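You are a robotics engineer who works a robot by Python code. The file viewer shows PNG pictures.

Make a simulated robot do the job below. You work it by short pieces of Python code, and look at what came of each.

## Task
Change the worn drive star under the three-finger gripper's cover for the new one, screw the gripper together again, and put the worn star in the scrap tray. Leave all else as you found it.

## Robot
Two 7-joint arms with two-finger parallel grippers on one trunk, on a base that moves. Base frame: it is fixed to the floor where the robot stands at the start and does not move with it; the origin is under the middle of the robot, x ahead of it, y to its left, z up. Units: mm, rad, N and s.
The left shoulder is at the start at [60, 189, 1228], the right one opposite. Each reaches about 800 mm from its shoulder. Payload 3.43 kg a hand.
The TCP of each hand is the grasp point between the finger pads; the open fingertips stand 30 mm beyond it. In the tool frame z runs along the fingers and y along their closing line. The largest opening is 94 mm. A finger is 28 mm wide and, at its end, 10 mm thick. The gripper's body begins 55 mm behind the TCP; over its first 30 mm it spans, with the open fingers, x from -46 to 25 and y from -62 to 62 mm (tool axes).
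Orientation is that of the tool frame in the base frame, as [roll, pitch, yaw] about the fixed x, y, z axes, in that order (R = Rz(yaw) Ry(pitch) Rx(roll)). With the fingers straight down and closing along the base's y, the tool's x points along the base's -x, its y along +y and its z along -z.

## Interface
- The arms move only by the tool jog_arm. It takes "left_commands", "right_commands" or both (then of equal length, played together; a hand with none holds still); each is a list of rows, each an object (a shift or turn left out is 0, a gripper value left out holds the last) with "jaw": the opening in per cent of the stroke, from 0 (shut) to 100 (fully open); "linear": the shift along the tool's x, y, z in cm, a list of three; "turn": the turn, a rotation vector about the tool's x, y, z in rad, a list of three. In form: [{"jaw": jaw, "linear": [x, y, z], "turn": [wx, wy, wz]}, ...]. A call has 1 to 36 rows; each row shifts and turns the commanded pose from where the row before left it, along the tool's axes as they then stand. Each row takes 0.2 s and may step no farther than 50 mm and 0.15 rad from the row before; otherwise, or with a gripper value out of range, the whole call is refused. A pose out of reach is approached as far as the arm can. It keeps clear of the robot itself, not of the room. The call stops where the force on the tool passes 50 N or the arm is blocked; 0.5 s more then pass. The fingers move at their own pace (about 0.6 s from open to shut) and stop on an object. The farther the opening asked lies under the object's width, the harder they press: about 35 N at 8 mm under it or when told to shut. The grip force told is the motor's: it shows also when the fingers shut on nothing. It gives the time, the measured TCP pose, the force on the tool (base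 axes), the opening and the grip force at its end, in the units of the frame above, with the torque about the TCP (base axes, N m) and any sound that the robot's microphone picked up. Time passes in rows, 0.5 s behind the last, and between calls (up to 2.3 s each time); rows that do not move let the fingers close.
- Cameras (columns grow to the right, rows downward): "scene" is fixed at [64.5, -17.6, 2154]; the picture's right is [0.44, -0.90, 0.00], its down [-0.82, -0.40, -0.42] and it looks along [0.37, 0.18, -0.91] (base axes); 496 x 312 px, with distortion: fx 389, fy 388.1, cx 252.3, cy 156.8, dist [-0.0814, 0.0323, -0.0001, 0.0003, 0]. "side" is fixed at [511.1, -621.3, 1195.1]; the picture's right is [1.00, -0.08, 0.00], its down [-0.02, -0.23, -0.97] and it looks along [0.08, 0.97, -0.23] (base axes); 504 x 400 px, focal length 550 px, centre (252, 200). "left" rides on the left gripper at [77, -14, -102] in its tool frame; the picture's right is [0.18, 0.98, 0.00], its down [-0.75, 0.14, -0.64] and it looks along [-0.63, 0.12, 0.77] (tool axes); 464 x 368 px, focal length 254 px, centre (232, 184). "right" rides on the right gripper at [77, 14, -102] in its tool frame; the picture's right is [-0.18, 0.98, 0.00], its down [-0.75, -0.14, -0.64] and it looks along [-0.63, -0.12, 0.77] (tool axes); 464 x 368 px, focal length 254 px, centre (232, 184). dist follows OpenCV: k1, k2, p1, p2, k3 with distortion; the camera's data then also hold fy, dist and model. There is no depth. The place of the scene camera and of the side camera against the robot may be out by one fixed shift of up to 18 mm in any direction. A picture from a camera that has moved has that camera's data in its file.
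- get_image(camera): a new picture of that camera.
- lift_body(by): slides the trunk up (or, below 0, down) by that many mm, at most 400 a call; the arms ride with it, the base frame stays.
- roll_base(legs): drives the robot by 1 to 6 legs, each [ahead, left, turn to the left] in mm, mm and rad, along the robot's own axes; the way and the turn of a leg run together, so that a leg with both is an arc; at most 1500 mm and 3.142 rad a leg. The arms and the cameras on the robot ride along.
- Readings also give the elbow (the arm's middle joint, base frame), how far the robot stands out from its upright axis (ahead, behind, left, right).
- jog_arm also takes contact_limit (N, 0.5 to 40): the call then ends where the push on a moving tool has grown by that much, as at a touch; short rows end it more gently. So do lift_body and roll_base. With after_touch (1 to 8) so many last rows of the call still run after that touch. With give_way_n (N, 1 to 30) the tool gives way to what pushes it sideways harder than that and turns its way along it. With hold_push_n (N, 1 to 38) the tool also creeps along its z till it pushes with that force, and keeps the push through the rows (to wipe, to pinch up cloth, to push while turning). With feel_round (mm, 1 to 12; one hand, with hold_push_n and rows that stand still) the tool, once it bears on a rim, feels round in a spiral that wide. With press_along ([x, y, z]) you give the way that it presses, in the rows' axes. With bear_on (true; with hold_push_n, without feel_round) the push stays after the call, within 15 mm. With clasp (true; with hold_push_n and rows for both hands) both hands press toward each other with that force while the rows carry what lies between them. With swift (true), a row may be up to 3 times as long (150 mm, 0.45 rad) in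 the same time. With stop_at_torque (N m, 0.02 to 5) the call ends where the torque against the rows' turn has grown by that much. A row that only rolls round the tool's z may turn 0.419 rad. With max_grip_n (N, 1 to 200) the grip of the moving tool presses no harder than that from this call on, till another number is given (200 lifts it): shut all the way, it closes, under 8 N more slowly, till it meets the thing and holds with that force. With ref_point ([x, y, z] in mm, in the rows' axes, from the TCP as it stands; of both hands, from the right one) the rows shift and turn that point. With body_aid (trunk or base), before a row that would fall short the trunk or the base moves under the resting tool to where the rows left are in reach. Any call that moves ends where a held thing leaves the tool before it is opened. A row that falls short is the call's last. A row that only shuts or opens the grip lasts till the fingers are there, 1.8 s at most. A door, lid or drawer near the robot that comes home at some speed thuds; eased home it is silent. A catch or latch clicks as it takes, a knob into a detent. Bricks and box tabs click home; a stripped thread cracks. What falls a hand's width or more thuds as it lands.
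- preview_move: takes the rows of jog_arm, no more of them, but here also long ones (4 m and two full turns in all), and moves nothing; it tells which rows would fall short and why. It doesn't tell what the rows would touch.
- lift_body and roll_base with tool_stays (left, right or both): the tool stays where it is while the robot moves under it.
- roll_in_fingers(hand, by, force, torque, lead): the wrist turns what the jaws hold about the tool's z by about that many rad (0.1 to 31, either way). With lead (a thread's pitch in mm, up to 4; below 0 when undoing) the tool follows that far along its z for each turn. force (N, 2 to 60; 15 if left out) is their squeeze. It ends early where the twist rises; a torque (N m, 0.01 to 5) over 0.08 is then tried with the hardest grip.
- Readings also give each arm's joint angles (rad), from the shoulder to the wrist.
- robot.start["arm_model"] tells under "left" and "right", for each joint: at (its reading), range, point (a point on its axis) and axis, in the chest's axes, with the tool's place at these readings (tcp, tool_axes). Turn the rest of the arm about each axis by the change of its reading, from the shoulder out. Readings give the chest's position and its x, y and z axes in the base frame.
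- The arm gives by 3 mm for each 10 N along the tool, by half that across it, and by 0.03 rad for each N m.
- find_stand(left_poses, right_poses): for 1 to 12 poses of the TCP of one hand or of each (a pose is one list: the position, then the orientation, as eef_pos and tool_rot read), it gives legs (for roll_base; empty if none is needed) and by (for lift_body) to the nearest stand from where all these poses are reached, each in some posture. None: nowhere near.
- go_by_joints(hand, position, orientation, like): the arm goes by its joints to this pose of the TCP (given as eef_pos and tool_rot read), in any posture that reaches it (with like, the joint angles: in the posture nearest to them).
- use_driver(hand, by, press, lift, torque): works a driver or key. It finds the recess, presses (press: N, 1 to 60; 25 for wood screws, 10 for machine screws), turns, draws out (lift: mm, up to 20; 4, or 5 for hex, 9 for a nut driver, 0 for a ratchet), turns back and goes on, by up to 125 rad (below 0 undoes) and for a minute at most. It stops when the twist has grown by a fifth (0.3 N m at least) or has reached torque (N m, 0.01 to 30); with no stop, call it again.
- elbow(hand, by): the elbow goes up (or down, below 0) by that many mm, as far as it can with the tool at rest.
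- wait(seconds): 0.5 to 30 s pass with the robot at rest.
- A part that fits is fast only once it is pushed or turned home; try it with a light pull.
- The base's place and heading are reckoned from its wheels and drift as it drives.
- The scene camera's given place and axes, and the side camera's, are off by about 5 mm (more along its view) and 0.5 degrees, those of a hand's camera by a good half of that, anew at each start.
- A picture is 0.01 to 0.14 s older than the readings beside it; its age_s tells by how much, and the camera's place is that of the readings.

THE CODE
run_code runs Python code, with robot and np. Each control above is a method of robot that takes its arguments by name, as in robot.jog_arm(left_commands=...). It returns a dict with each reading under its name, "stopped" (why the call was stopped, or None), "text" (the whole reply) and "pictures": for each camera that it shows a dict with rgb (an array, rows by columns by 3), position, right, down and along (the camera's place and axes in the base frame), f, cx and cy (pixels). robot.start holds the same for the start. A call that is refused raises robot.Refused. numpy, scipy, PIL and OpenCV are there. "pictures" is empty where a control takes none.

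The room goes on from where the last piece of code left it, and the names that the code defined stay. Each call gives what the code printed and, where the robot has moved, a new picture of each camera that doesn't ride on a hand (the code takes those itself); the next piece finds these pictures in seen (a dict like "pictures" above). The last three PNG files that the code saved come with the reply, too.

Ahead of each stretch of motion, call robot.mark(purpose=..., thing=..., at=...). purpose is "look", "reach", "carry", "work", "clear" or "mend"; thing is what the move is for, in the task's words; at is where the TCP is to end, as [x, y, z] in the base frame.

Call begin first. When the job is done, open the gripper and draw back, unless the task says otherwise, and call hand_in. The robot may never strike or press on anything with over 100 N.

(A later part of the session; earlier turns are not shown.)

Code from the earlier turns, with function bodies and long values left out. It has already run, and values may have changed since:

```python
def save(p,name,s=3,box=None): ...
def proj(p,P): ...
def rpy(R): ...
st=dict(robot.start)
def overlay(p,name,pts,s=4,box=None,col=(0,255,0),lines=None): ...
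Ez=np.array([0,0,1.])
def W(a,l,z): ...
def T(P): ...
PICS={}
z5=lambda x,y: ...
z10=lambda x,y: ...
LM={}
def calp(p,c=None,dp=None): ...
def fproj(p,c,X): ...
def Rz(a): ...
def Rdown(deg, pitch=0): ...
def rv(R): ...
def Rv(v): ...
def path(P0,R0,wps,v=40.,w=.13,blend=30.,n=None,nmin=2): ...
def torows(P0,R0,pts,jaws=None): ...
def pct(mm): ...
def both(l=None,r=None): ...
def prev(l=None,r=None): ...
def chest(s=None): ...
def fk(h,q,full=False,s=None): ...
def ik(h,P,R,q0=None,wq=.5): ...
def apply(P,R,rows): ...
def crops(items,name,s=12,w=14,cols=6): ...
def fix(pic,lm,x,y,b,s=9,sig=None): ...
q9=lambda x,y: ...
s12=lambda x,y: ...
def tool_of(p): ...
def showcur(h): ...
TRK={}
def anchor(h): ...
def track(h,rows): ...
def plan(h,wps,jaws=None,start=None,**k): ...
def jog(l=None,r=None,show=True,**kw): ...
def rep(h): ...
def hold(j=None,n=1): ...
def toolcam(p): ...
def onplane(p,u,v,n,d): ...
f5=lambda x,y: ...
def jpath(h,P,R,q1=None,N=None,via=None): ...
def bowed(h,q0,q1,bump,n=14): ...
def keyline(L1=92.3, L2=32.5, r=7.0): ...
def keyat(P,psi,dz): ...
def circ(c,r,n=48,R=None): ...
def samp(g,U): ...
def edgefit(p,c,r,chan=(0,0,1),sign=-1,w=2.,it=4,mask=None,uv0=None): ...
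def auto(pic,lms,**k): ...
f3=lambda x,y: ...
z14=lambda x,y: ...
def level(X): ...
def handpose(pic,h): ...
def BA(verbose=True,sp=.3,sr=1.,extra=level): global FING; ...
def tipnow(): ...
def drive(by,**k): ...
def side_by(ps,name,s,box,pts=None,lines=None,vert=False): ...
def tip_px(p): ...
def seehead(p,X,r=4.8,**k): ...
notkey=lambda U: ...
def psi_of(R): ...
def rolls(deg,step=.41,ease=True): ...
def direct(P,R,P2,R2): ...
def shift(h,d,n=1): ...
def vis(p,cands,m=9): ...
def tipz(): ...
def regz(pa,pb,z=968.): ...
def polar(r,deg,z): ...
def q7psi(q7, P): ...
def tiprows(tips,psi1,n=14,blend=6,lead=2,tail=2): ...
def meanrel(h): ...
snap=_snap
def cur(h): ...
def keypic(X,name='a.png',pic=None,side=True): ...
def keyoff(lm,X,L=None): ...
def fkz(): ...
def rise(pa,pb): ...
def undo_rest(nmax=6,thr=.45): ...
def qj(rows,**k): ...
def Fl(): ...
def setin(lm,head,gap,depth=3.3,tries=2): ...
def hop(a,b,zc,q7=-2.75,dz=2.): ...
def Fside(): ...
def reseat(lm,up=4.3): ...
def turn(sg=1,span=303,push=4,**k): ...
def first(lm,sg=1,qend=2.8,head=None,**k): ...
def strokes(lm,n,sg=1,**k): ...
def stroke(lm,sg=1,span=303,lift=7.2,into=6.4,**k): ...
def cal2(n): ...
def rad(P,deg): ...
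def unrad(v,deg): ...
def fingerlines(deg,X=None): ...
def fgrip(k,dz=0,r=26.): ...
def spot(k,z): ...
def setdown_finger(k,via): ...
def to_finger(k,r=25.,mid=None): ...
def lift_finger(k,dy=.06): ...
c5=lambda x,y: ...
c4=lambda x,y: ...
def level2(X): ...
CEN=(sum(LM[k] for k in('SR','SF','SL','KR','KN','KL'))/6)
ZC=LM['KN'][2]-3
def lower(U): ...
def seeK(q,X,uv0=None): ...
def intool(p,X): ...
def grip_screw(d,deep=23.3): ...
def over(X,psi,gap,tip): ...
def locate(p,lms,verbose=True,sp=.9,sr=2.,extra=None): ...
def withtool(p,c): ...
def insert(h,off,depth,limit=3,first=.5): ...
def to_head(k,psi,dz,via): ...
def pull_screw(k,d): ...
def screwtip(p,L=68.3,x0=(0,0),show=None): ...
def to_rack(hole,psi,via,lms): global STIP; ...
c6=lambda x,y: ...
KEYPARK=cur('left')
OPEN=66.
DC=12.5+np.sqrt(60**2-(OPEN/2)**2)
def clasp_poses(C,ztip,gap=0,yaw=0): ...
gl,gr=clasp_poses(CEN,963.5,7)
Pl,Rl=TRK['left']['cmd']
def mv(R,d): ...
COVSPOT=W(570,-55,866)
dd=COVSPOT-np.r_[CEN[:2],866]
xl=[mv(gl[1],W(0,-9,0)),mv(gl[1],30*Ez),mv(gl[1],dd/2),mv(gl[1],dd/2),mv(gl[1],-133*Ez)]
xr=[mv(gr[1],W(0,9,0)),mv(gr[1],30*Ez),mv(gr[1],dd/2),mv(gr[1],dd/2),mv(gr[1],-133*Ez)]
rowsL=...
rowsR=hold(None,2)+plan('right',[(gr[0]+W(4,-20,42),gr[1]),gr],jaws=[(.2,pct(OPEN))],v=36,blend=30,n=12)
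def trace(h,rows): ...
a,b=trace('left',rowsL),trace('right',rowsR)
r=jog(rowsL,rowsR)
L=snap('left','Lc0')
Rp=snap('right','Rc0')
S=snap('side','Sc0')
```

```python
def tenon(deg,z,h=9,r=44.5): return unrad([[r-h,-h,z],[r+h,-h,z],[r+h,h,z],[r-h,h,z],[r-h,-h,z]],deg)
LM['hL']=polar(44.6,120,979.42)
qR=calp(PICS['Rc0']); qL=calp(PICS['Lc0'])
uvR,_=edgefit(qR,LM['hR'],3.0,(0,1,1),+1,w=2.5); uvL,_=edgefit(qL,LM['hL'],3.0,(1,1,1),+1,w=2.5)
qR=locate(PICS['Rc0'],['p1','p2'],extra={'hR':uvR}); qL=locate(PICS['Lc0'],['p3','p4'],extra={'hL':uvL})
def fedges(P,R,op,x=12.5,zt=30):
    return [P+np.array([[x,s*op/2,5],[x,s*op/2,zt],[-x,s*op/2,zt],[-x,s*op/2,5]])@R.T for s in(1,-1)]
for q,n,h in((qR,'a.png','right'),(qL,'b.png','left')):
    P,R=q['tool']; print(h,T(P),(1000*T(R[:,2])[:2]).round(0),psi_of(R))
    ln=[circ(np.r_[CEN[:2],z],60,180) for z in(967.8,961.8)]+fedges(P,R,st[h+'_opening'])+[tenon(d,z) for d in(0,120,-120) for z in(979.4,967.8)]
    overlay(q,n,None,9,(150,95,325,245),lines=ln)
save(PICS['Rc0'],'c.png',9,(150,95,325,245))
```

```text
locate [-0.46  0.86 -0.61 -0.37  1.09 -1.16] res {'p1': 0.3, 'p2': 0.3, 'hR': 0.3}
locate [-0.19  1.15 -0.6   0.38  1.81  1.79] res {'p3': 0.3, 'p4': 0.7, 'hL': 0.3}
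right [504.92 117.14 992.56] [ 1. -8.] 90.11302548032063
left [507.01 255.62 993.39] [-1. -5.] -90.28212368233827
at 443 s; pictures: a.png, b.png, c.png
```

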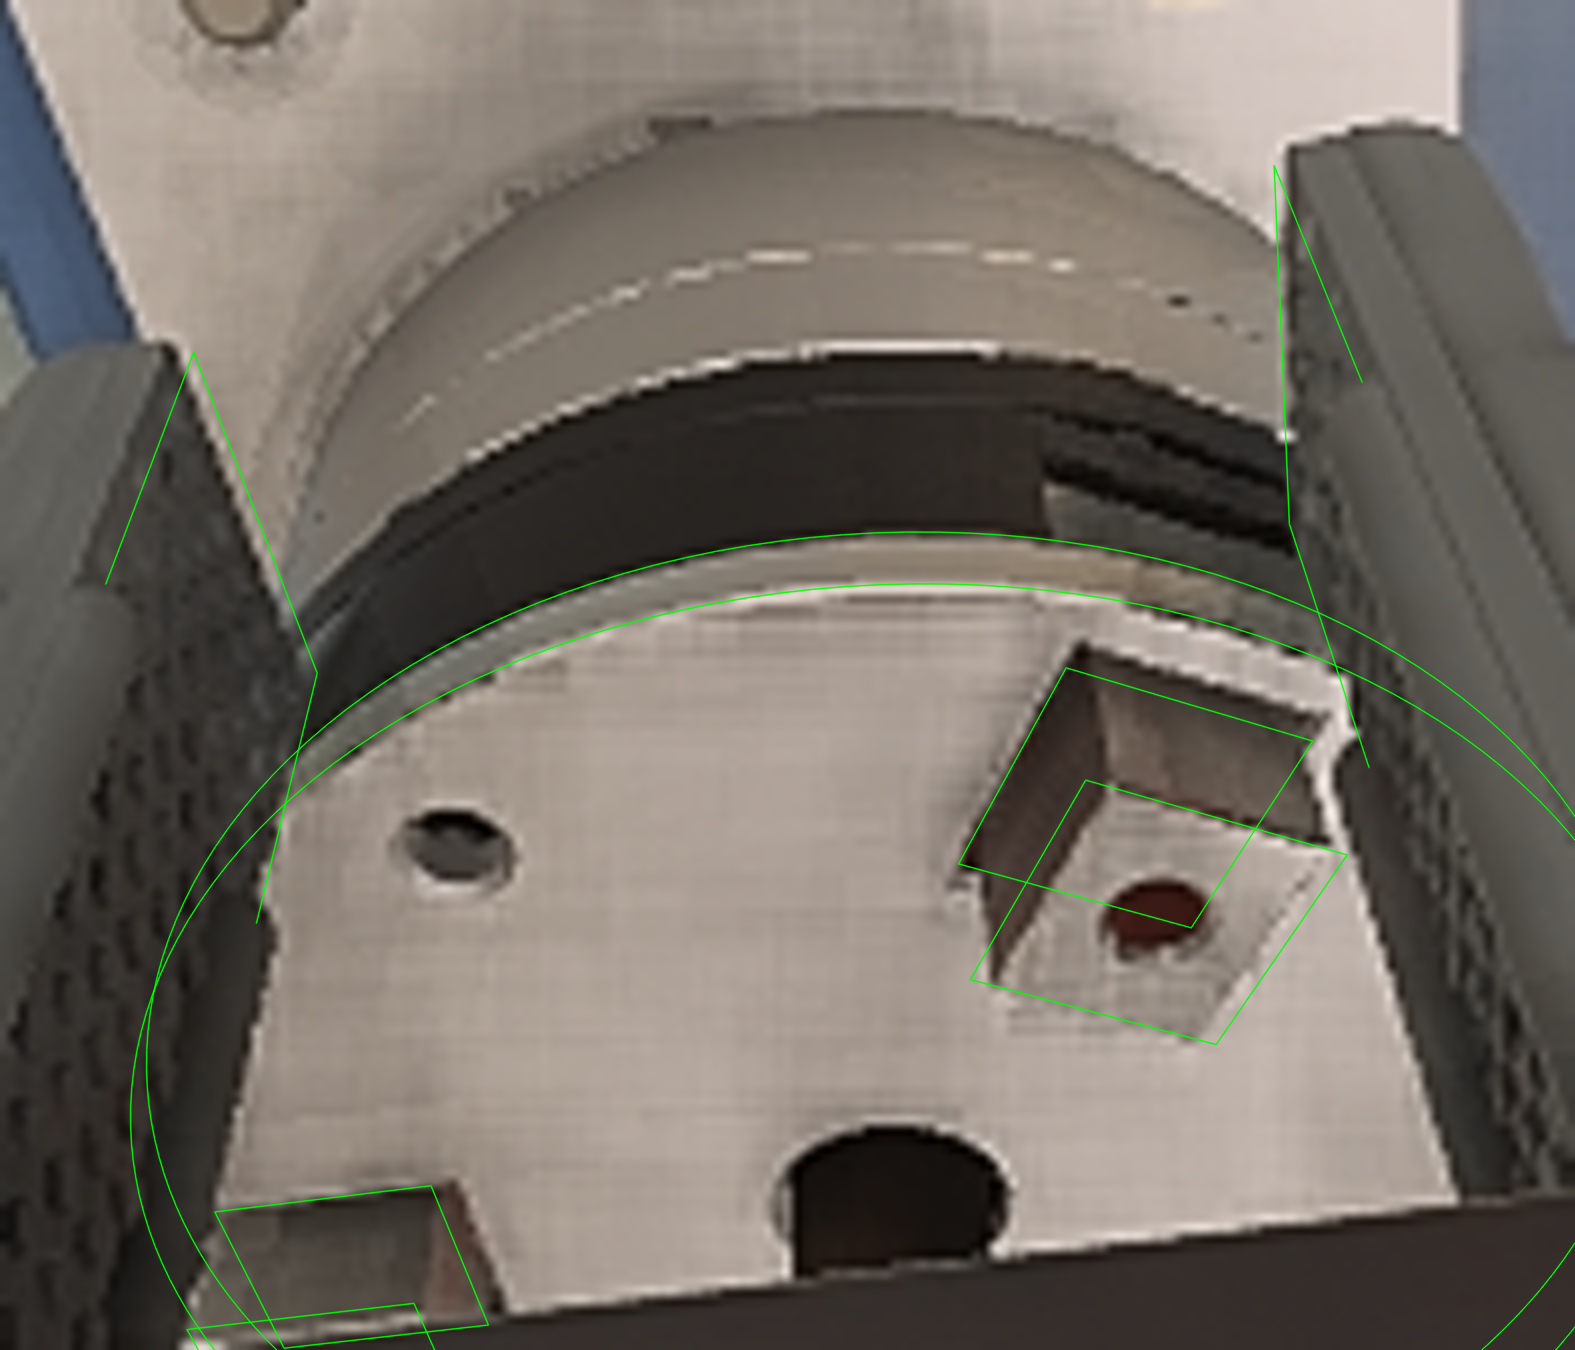

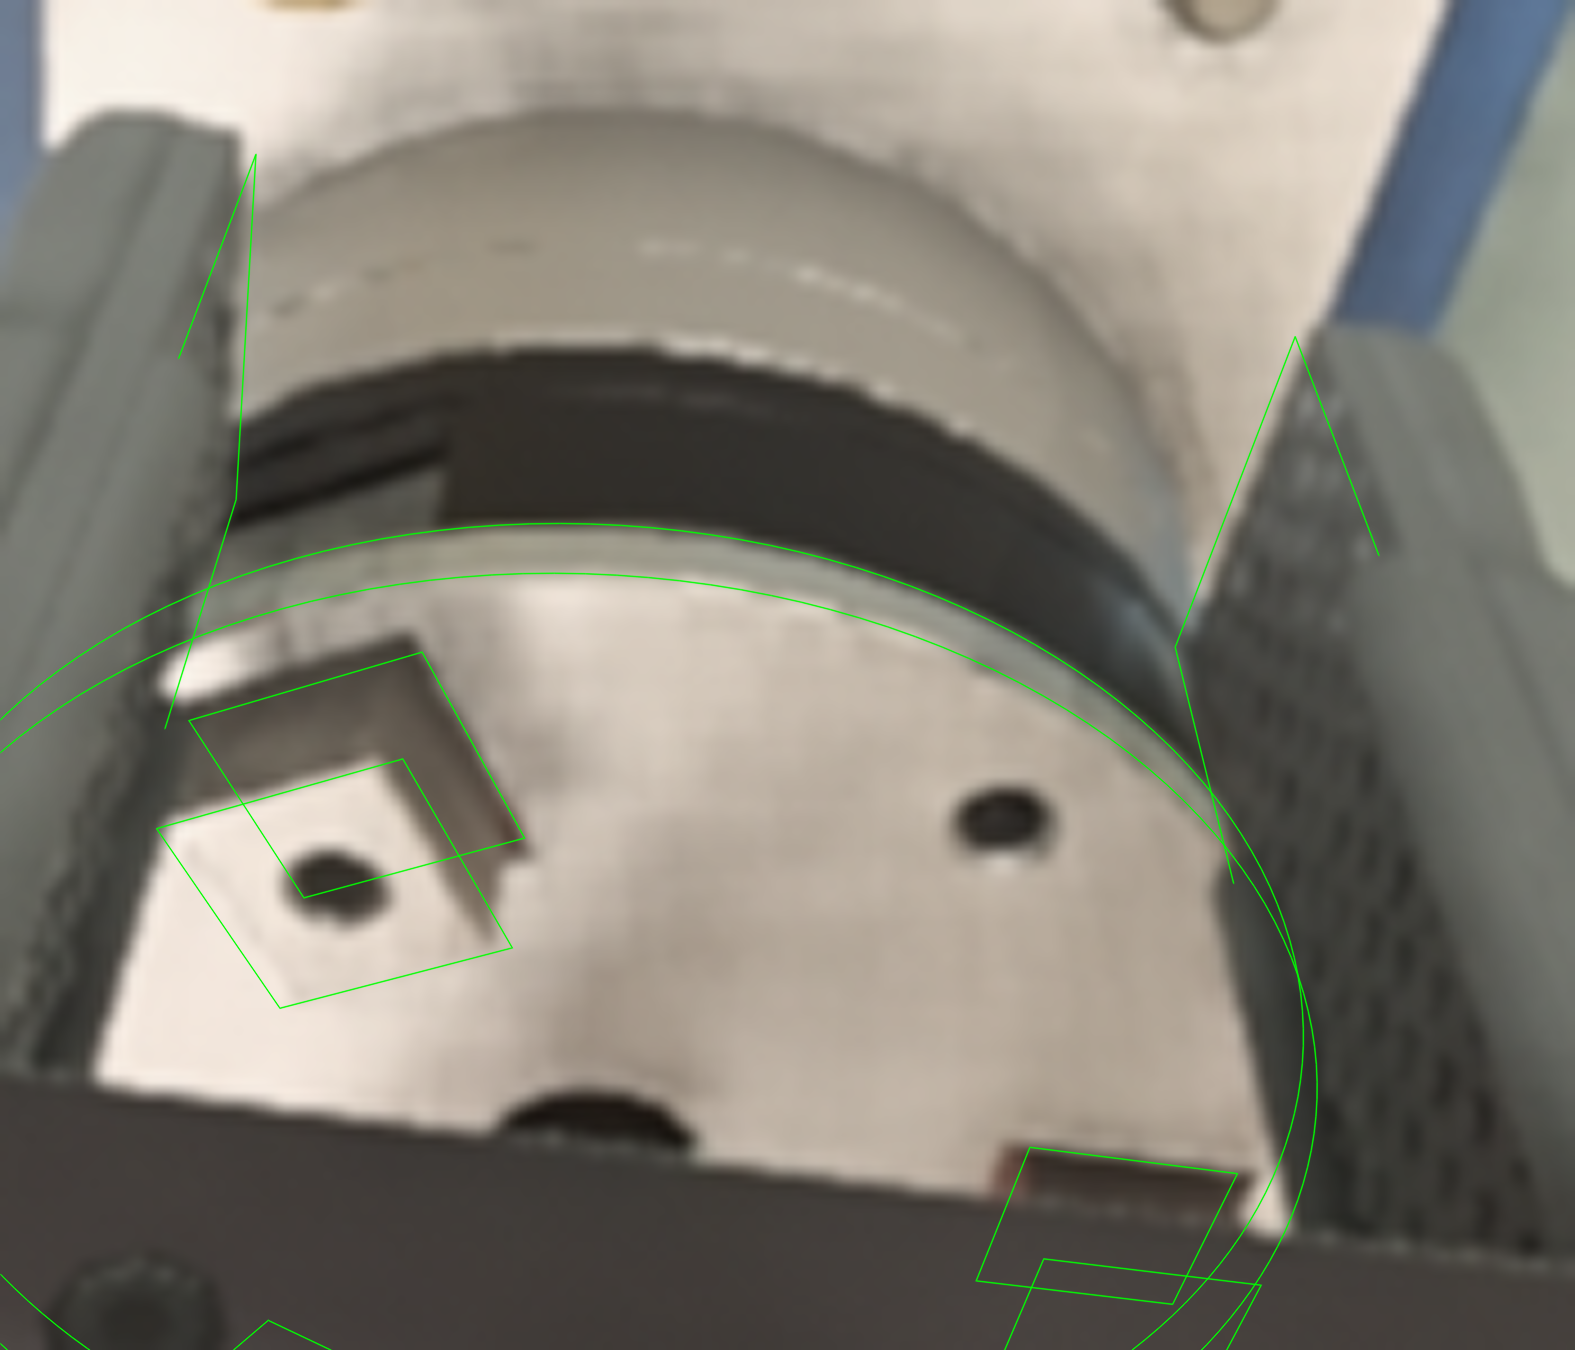

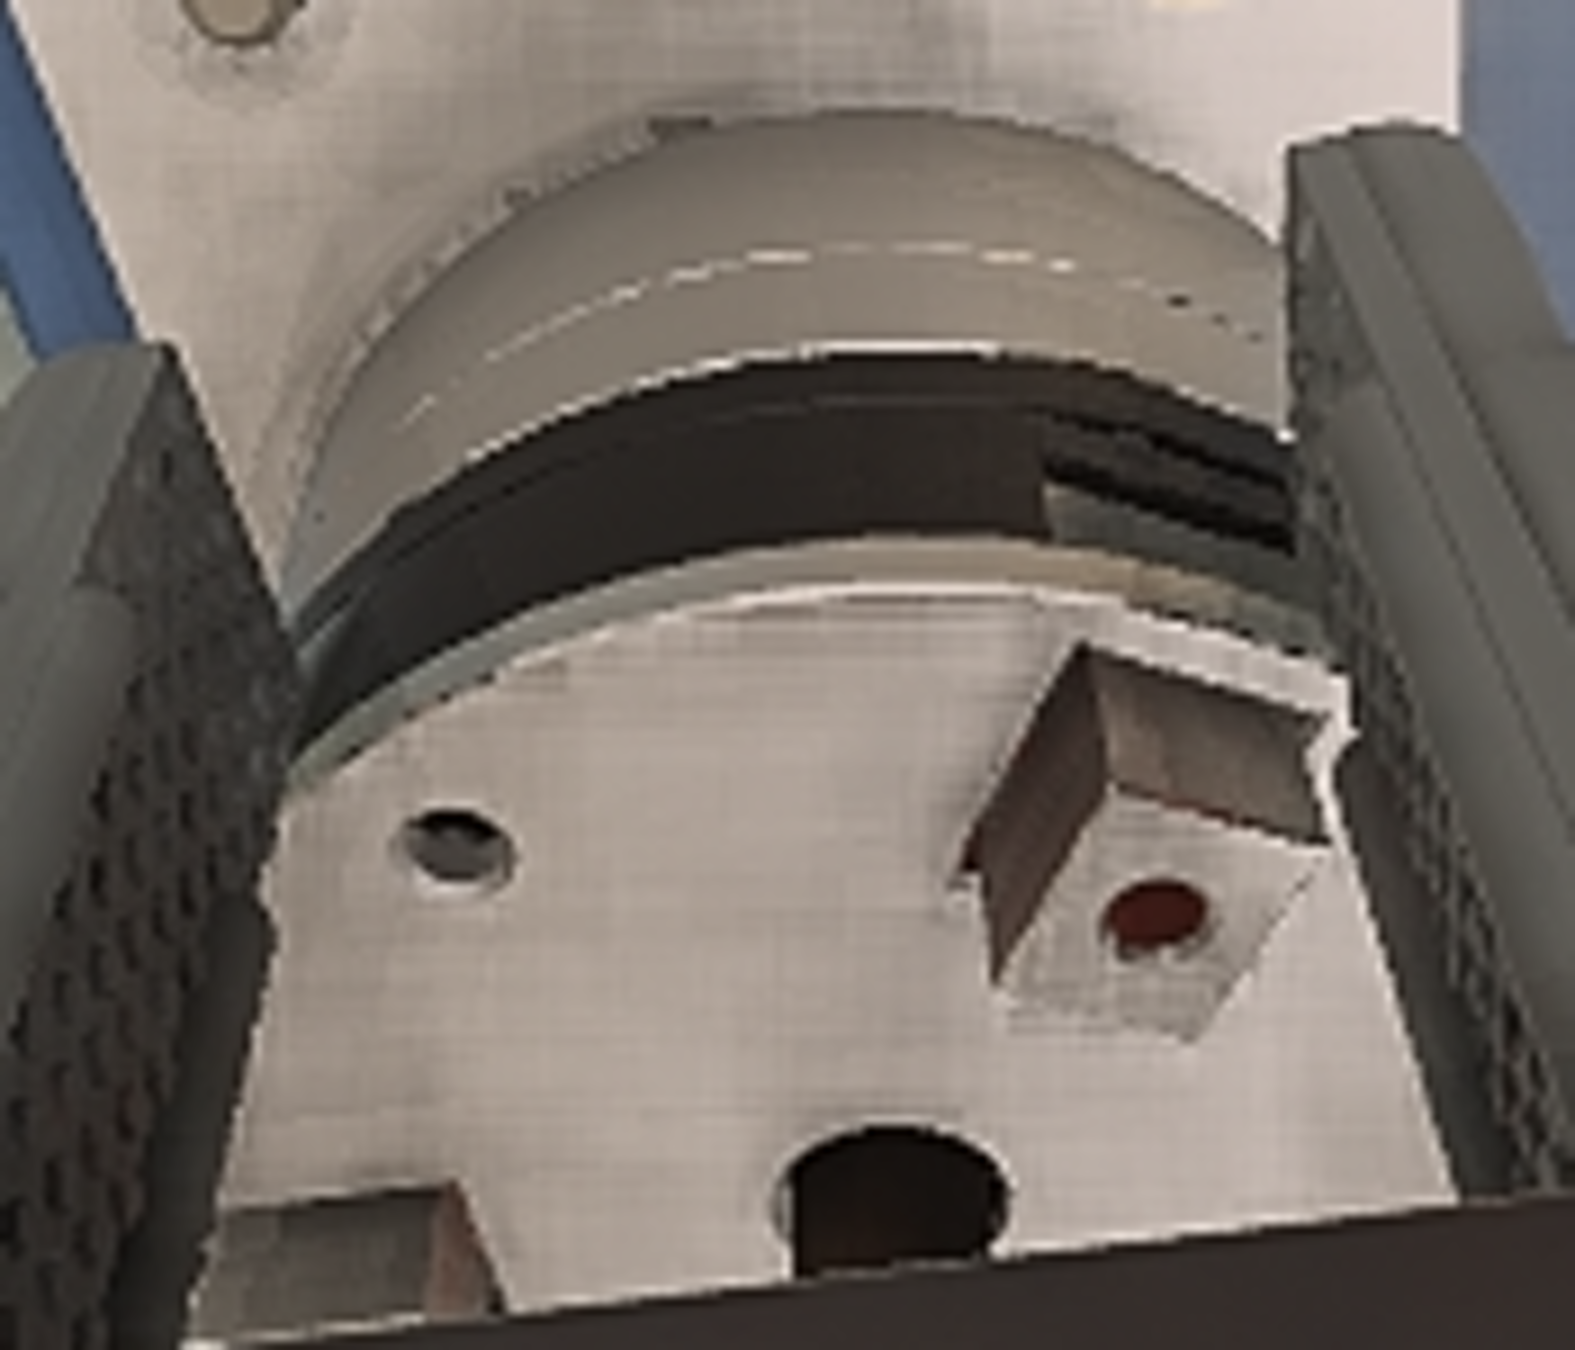

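```python
robot.mark(purpose='reach',thing='cover, by its rim with both hands',at=(gr[0]+W(0,7,0)).tolist())
rl=shift('left',W(-.4,-5.5,.2))+shift('left',W(0,-3.2,0),3)
rr=shift('right',W(1.5,3.0,1.1))+shift('right',W(0,3.2,0),3)
r=jog(rl,rr)
def both_look(tag):
    L=snap('left','L'+tag); Rp=snap('right','R'+tag)
    qR=calp(Rp); qL=calp(L)
    uvR,_=edgefit(qR,LM['hR'],3.0,(0,1,1),+1,w=2.5); uvL,_=edgefit(qL,LM['hL'],3.0,(1,1,1),+1,w=2.5)
    ok=lambda q,ls:[l for l in ls if 9<proj(q,LM[l])[0][1]<200]
    qR=locate(Rp,ok(qR,['p1','p2']),extra={'hR':uvR}); qL=locate(L,ok(qL,['p3','p4']),extra={'hL':uvL})
    for q,h in((qL,'left'),(qR,'right')):
        P,R=q['tool']; print(h,'tip-centre',T(P+30*R[:,2]-np.r_[CEN[:2],0]).round(2),(1000*T(R[:,2])[:2]).round(0),'psi %.2f'%psi_of(R))
    return qL,qR
qL,qR=both_look('c1')
for q,n,h in((qR,'a.png','right'),(qL,'b.png','left')):
    P,R=q['tool']
    overlay(q,n,None,8,(150,95,325,245),lines=[circ(np.r_[CEN[:2],z],60,180) for z in(967.8,962.4)])
```

```text
t 443.7 stopped: None {}
  left [506.32 250.41 993.76] tilt [0. 0.] psi -90.2 | -cmd [-0.1  2.3  0.2] | F [ 1.1 10.4  0.2] M [ 0.3  -0.09  0.04] op 66.2 gf 1.8 q [-0.209, 0.572, 0.78, 1.66, 0.0, 0.126, -1.374]
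  right [506.38 121.97 994.17] tilt [ -4. -14.] psi 90.3 | -cmd [-0.9 -0.2  0. ] | F [ -0.6 -10.6   2.7] M [-0.25 -0.02  0.07] op 65.7 gf 2.2 q [-0.543, 0.668, 0.698, 1.524, -0.042, 0.26, -0.983]
locate [-0.08  0.81 -0.63  0.2   0.34 -0.  ] res {'p2': 0.0, 'hR': 0.1}
locate [ 1.18  1.42  1.61  1.74 -0.32 -0.31] res {'p3': 0.1, 'hL': 0.1}
left tip-centre [  0.68  63.26 963.63] [ 1. -1.] psi -90.26
right tip-centre [  0.2  -63.48 964.95] [ -4. -14.] psi 90.21
at 444 s; pictures: scene, side, a.png, b.png
```

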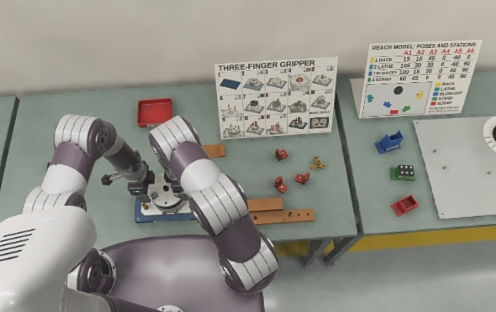

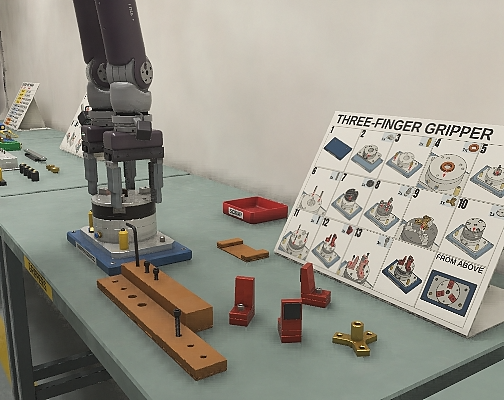

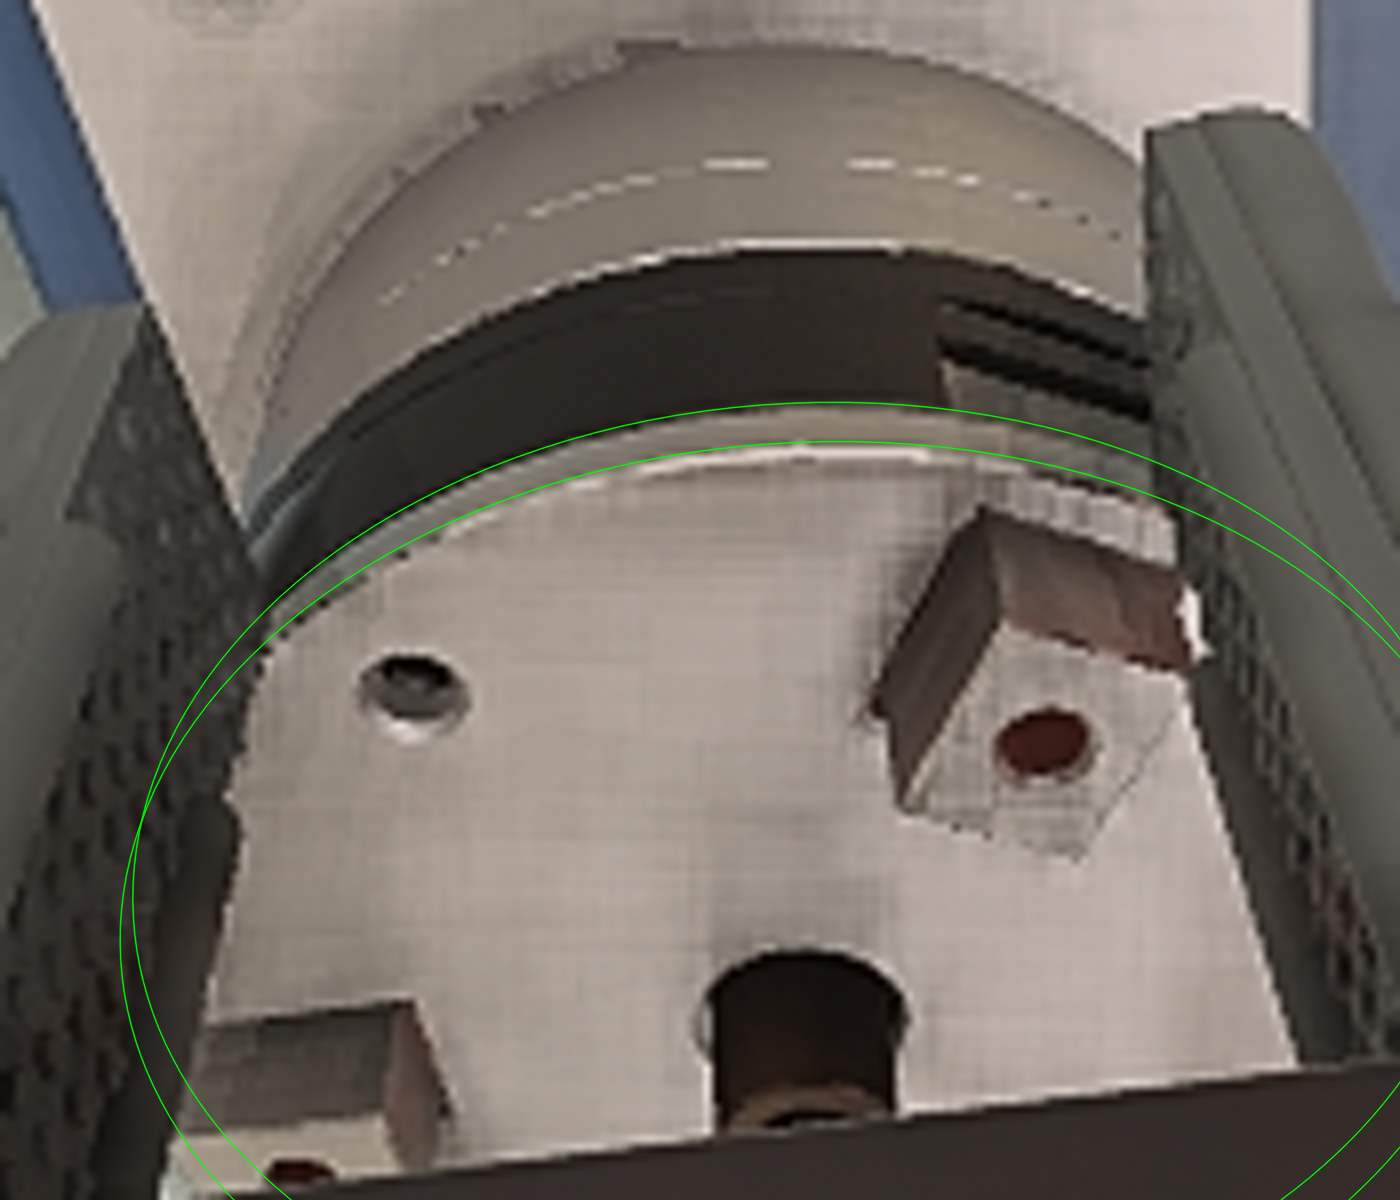

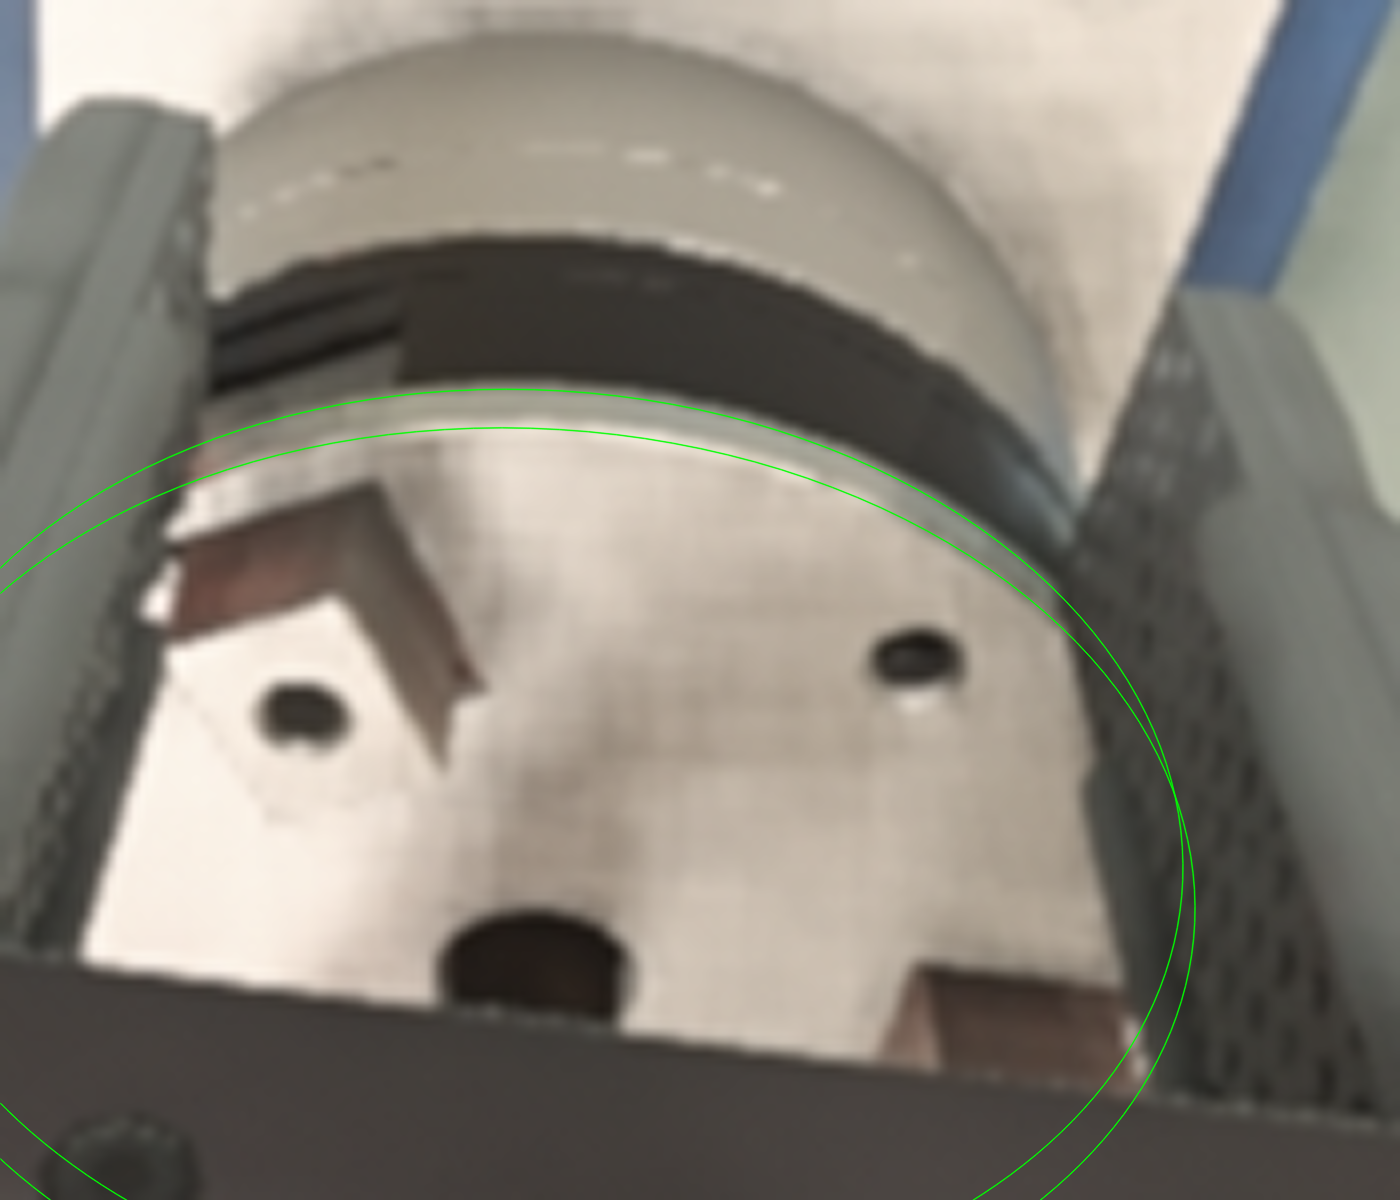

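```python
CL0={h:cur(h) for h in('left','right')}; CMD0={h:TRK[h]['cmd'] for h in('left','right')}
def clasp_rows(pts):
    out={}
    for h in('left','right'):
        R=TRK[h]['cmd'][1]; out[h]=[{'linear':(R.T@np.array(d,float)/10).tolist()} for d in pts]
    return out['left'],out['right']
def clasp_go(steps,f=11,**k):
    l,r=clasp_rows(steps); return jog(l,r,clasp=True,hold_push_n=f,ref_point=[-63.3,0,29.],**k)
robot.mark(purpose='carry',thing='cover, straight up off the tenons',at=(CL0['right'][0]+28*Ez).tolist())
r=clasp_go([Ez*d for d in(1.5,3,4,4.5,5,5,5)])
print(r['text'][:600])
L=snap('left','Lc2'); Rp=snap('right','Rc2'); S=snap('side','Sc2')
save(L,'a.png',6,(130,60,345,245)); save(Rp,'b.png',6,(130,60,345,245)); save(S,'c.png',10,(60,140,200,260))
```

```text
t 445.5 stopped: None {}
  left [ 507.74  248.88 1022.29] tilt [-1.  3.] psi -90.2 | -cmd [0. 0. 0.] | F [ 0.9 10.4 -0.8] M [ 0.35 -0.04  0.02] op 66.2 gf 1.1 q [-0.213, 0.487, 0.757, 1.717, -0.023, 0.178, -1.347]
  right [ 506.31  122.39 1020.92] tilt [ -2. -18.] psi 90.2 | -cmd [0. 0. 0.] | F [-0.3 -9.8 -1. ] M [-0.29  0.03  0.06] op 65.7 gf 2.1 q [-0.545, 0.592, 0.681, 1.573, -0.049, 0.307, -0.972]
t: 445.5
left_eef_pos: [320.3, 467.1, 1022.1]
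left_tool_rot: [-3.141, -0.003, 2.083]
left_contact_force: [-4.3, 9.5, -0.8]
left_wrist_torque: [0.32, 0.14, 0.02]
left_opening: 66.2
left_finger_force: 1.1
left_joint angles: [-0.213, 0.487, 0.757, 1.717, -0.023, 0.178, -1.347]
left_elbow: [242.3, 438.0, 1489.7]
right_eef_pos: [379.6, 356.1, 1020.7]
right_tool_rot: [3.139, -0.018, -1.052]
right_contact_force: [4.6, -8.7, -1.0]
right_wrist_torque: [-0.27, -0.12, 0.06]
right_opening: 65.7
right_finger_force: 2.1
right_joint angles: [-0.545, 0.592, 0.681, 1.573, -0.049, 0.307, -0.972]
right_elbow: [3
at 446 s; pictures: scene, side, a.png, b.png, c.png
```

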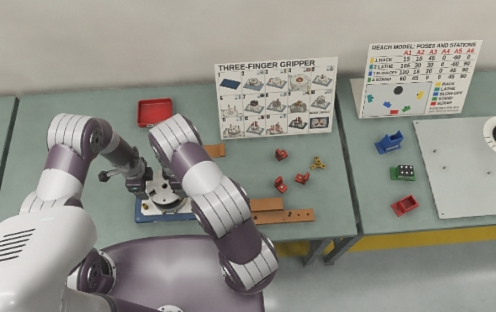

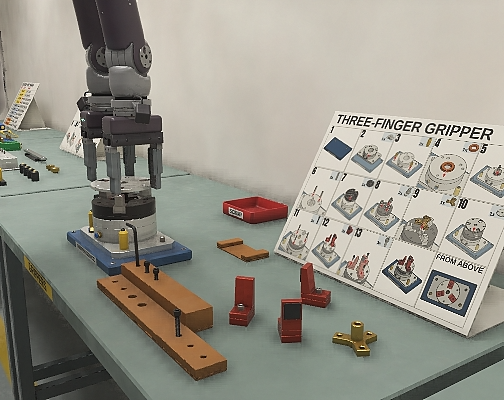

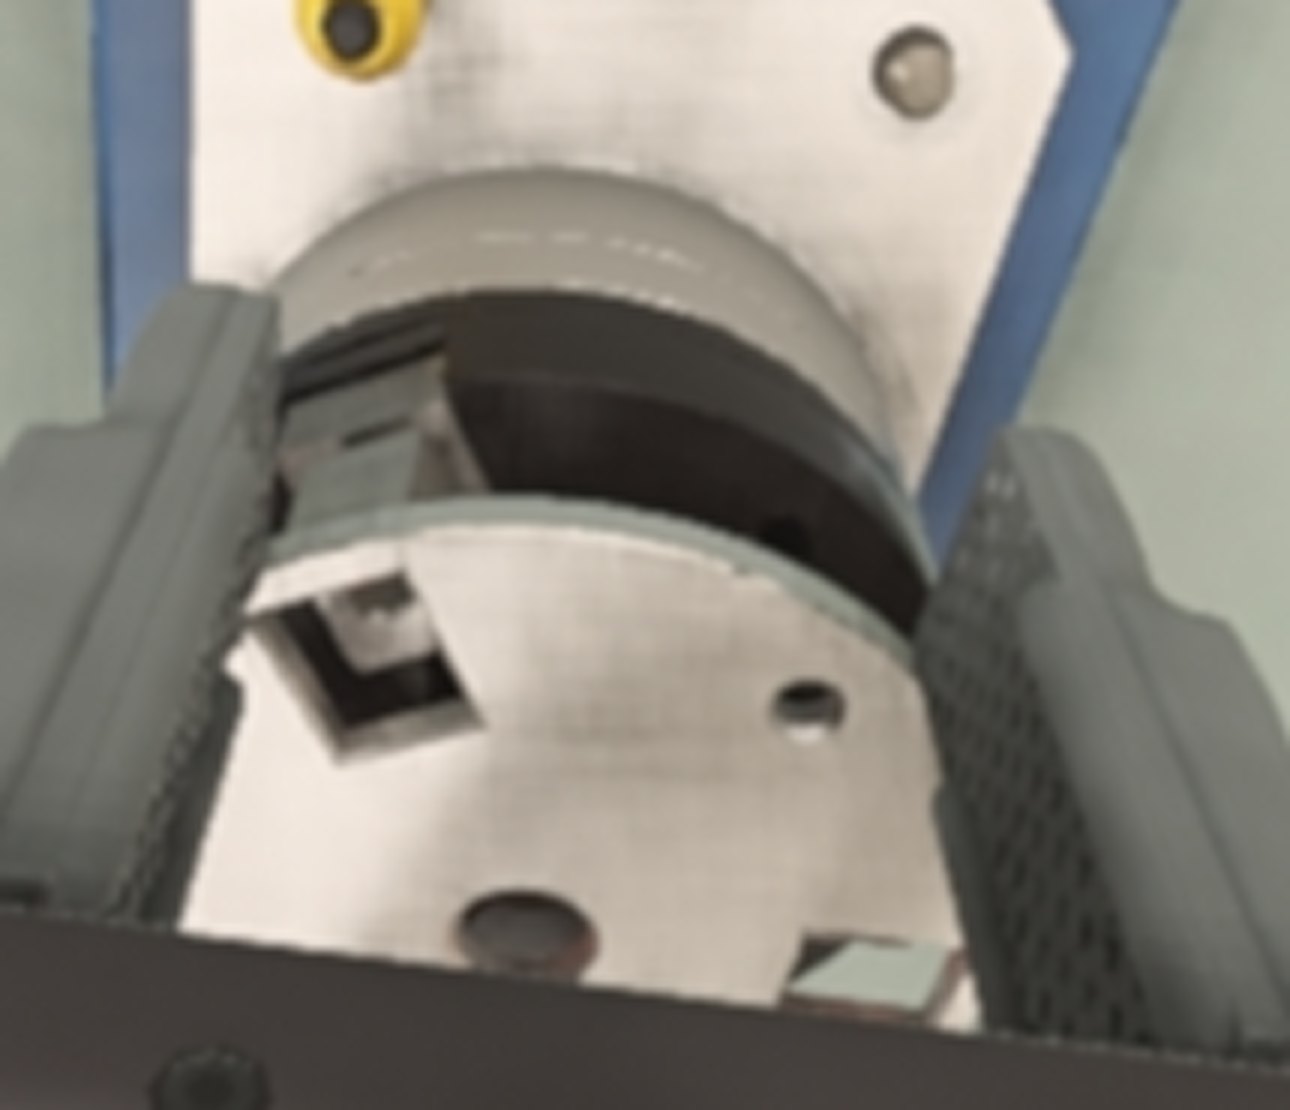

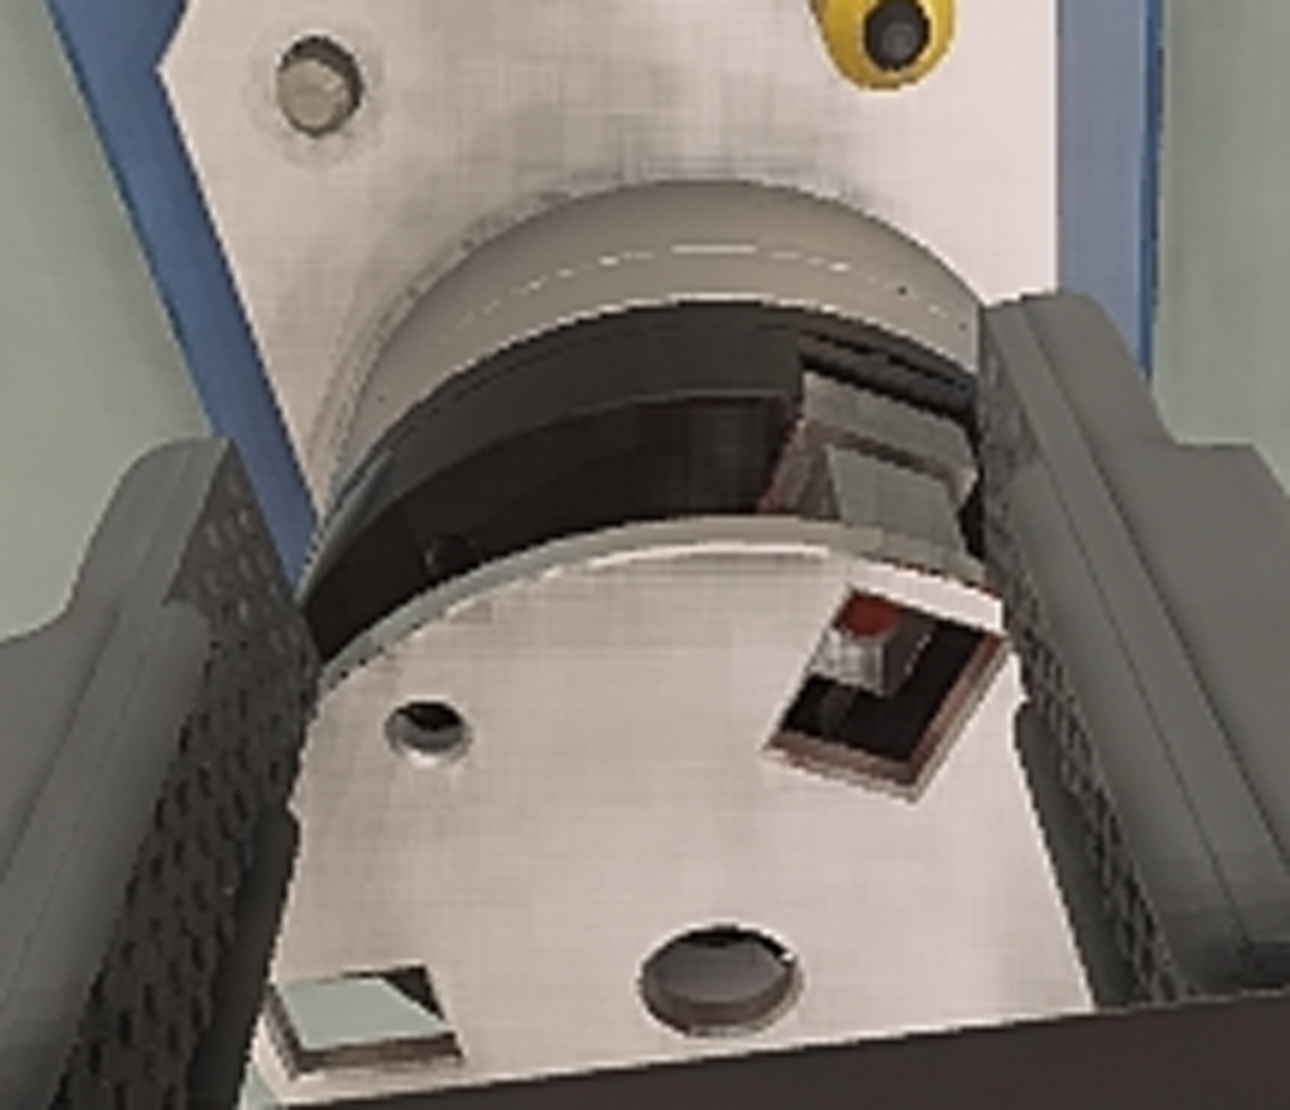

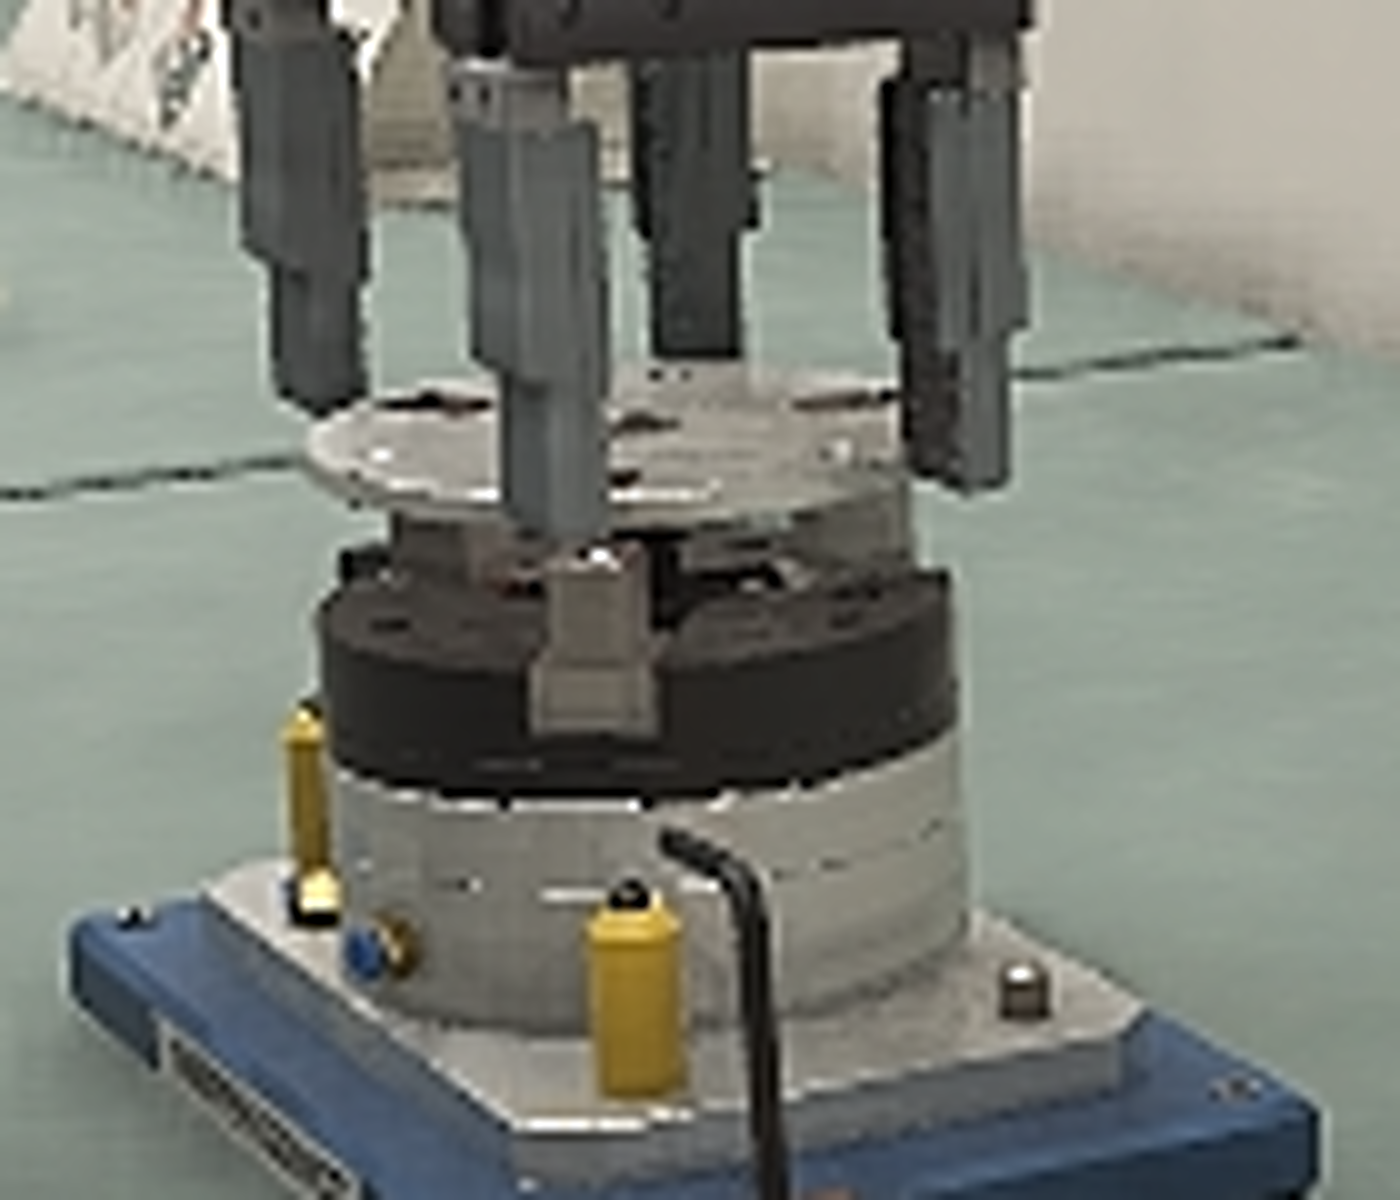

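```python
c0=(cur('left')[0]+cur('right')[0])/2; print(T(c0))
goal=W(570,-55,860+1.5+30+9)
pts=path(c0,np.eye(3),[(c0+W(3,-12,9),),(np.r_[goal[:2],c0[2]+9],),(goal,)],v=24,blend=45)
steps=np.diff(np.array([c0]+[p[0] for p in pts]),axis=0); print(len(steps),np.linalg.norm(steps,axis=1).round(0))
robot.mark(purpose='carry',thing='cover, to the bench',at=(goal+W(0,-63.3,-9)).tolist())
r=clasp_go(steps,12)
L=snap('left','Lc3'); Rp=snap('right','Rc3'); S=snap('side','Sc3')
save(L,'a.png',3); save(Rp,'b.png',3); save(S,'c.png',6,(60,150,300,350))
```

```text
[ 507.03  185.63 1021.6 ]
17 [11. 20. 24. 24. 24. 24. 24. 24. 24. 24. 23. 23. 24. 24. 24. 18.  8.]
t 449.3 stopped: None {}
  left [570.77 -10.31 901.52] tilt [ -1. -24.] psi -90.1 | -cmd [0. 0. 0.] | F [ 0.2 12.9  1.1] M [-0.89 -0.06  0.01] op 66.0 gf 0.0 q [-0.712, 1.349, 0.356, 0.829, 0.035, 0.592, -0.901]
  right [570.6  -99.55 896.71] tilt [-1. 14.] psi 90.1 | -cmd [0. 0. 0.] | F [ -1.7 -12.5  -1.9] M [0.85 0.08 0.03] op 65.6 gf 0.0 q [0.105, 1.011, 0.67, 1.276, 0.07, 0.185, -1.735]
at 449 s; pictures: scene, side, a.png, b.png, c.png
```

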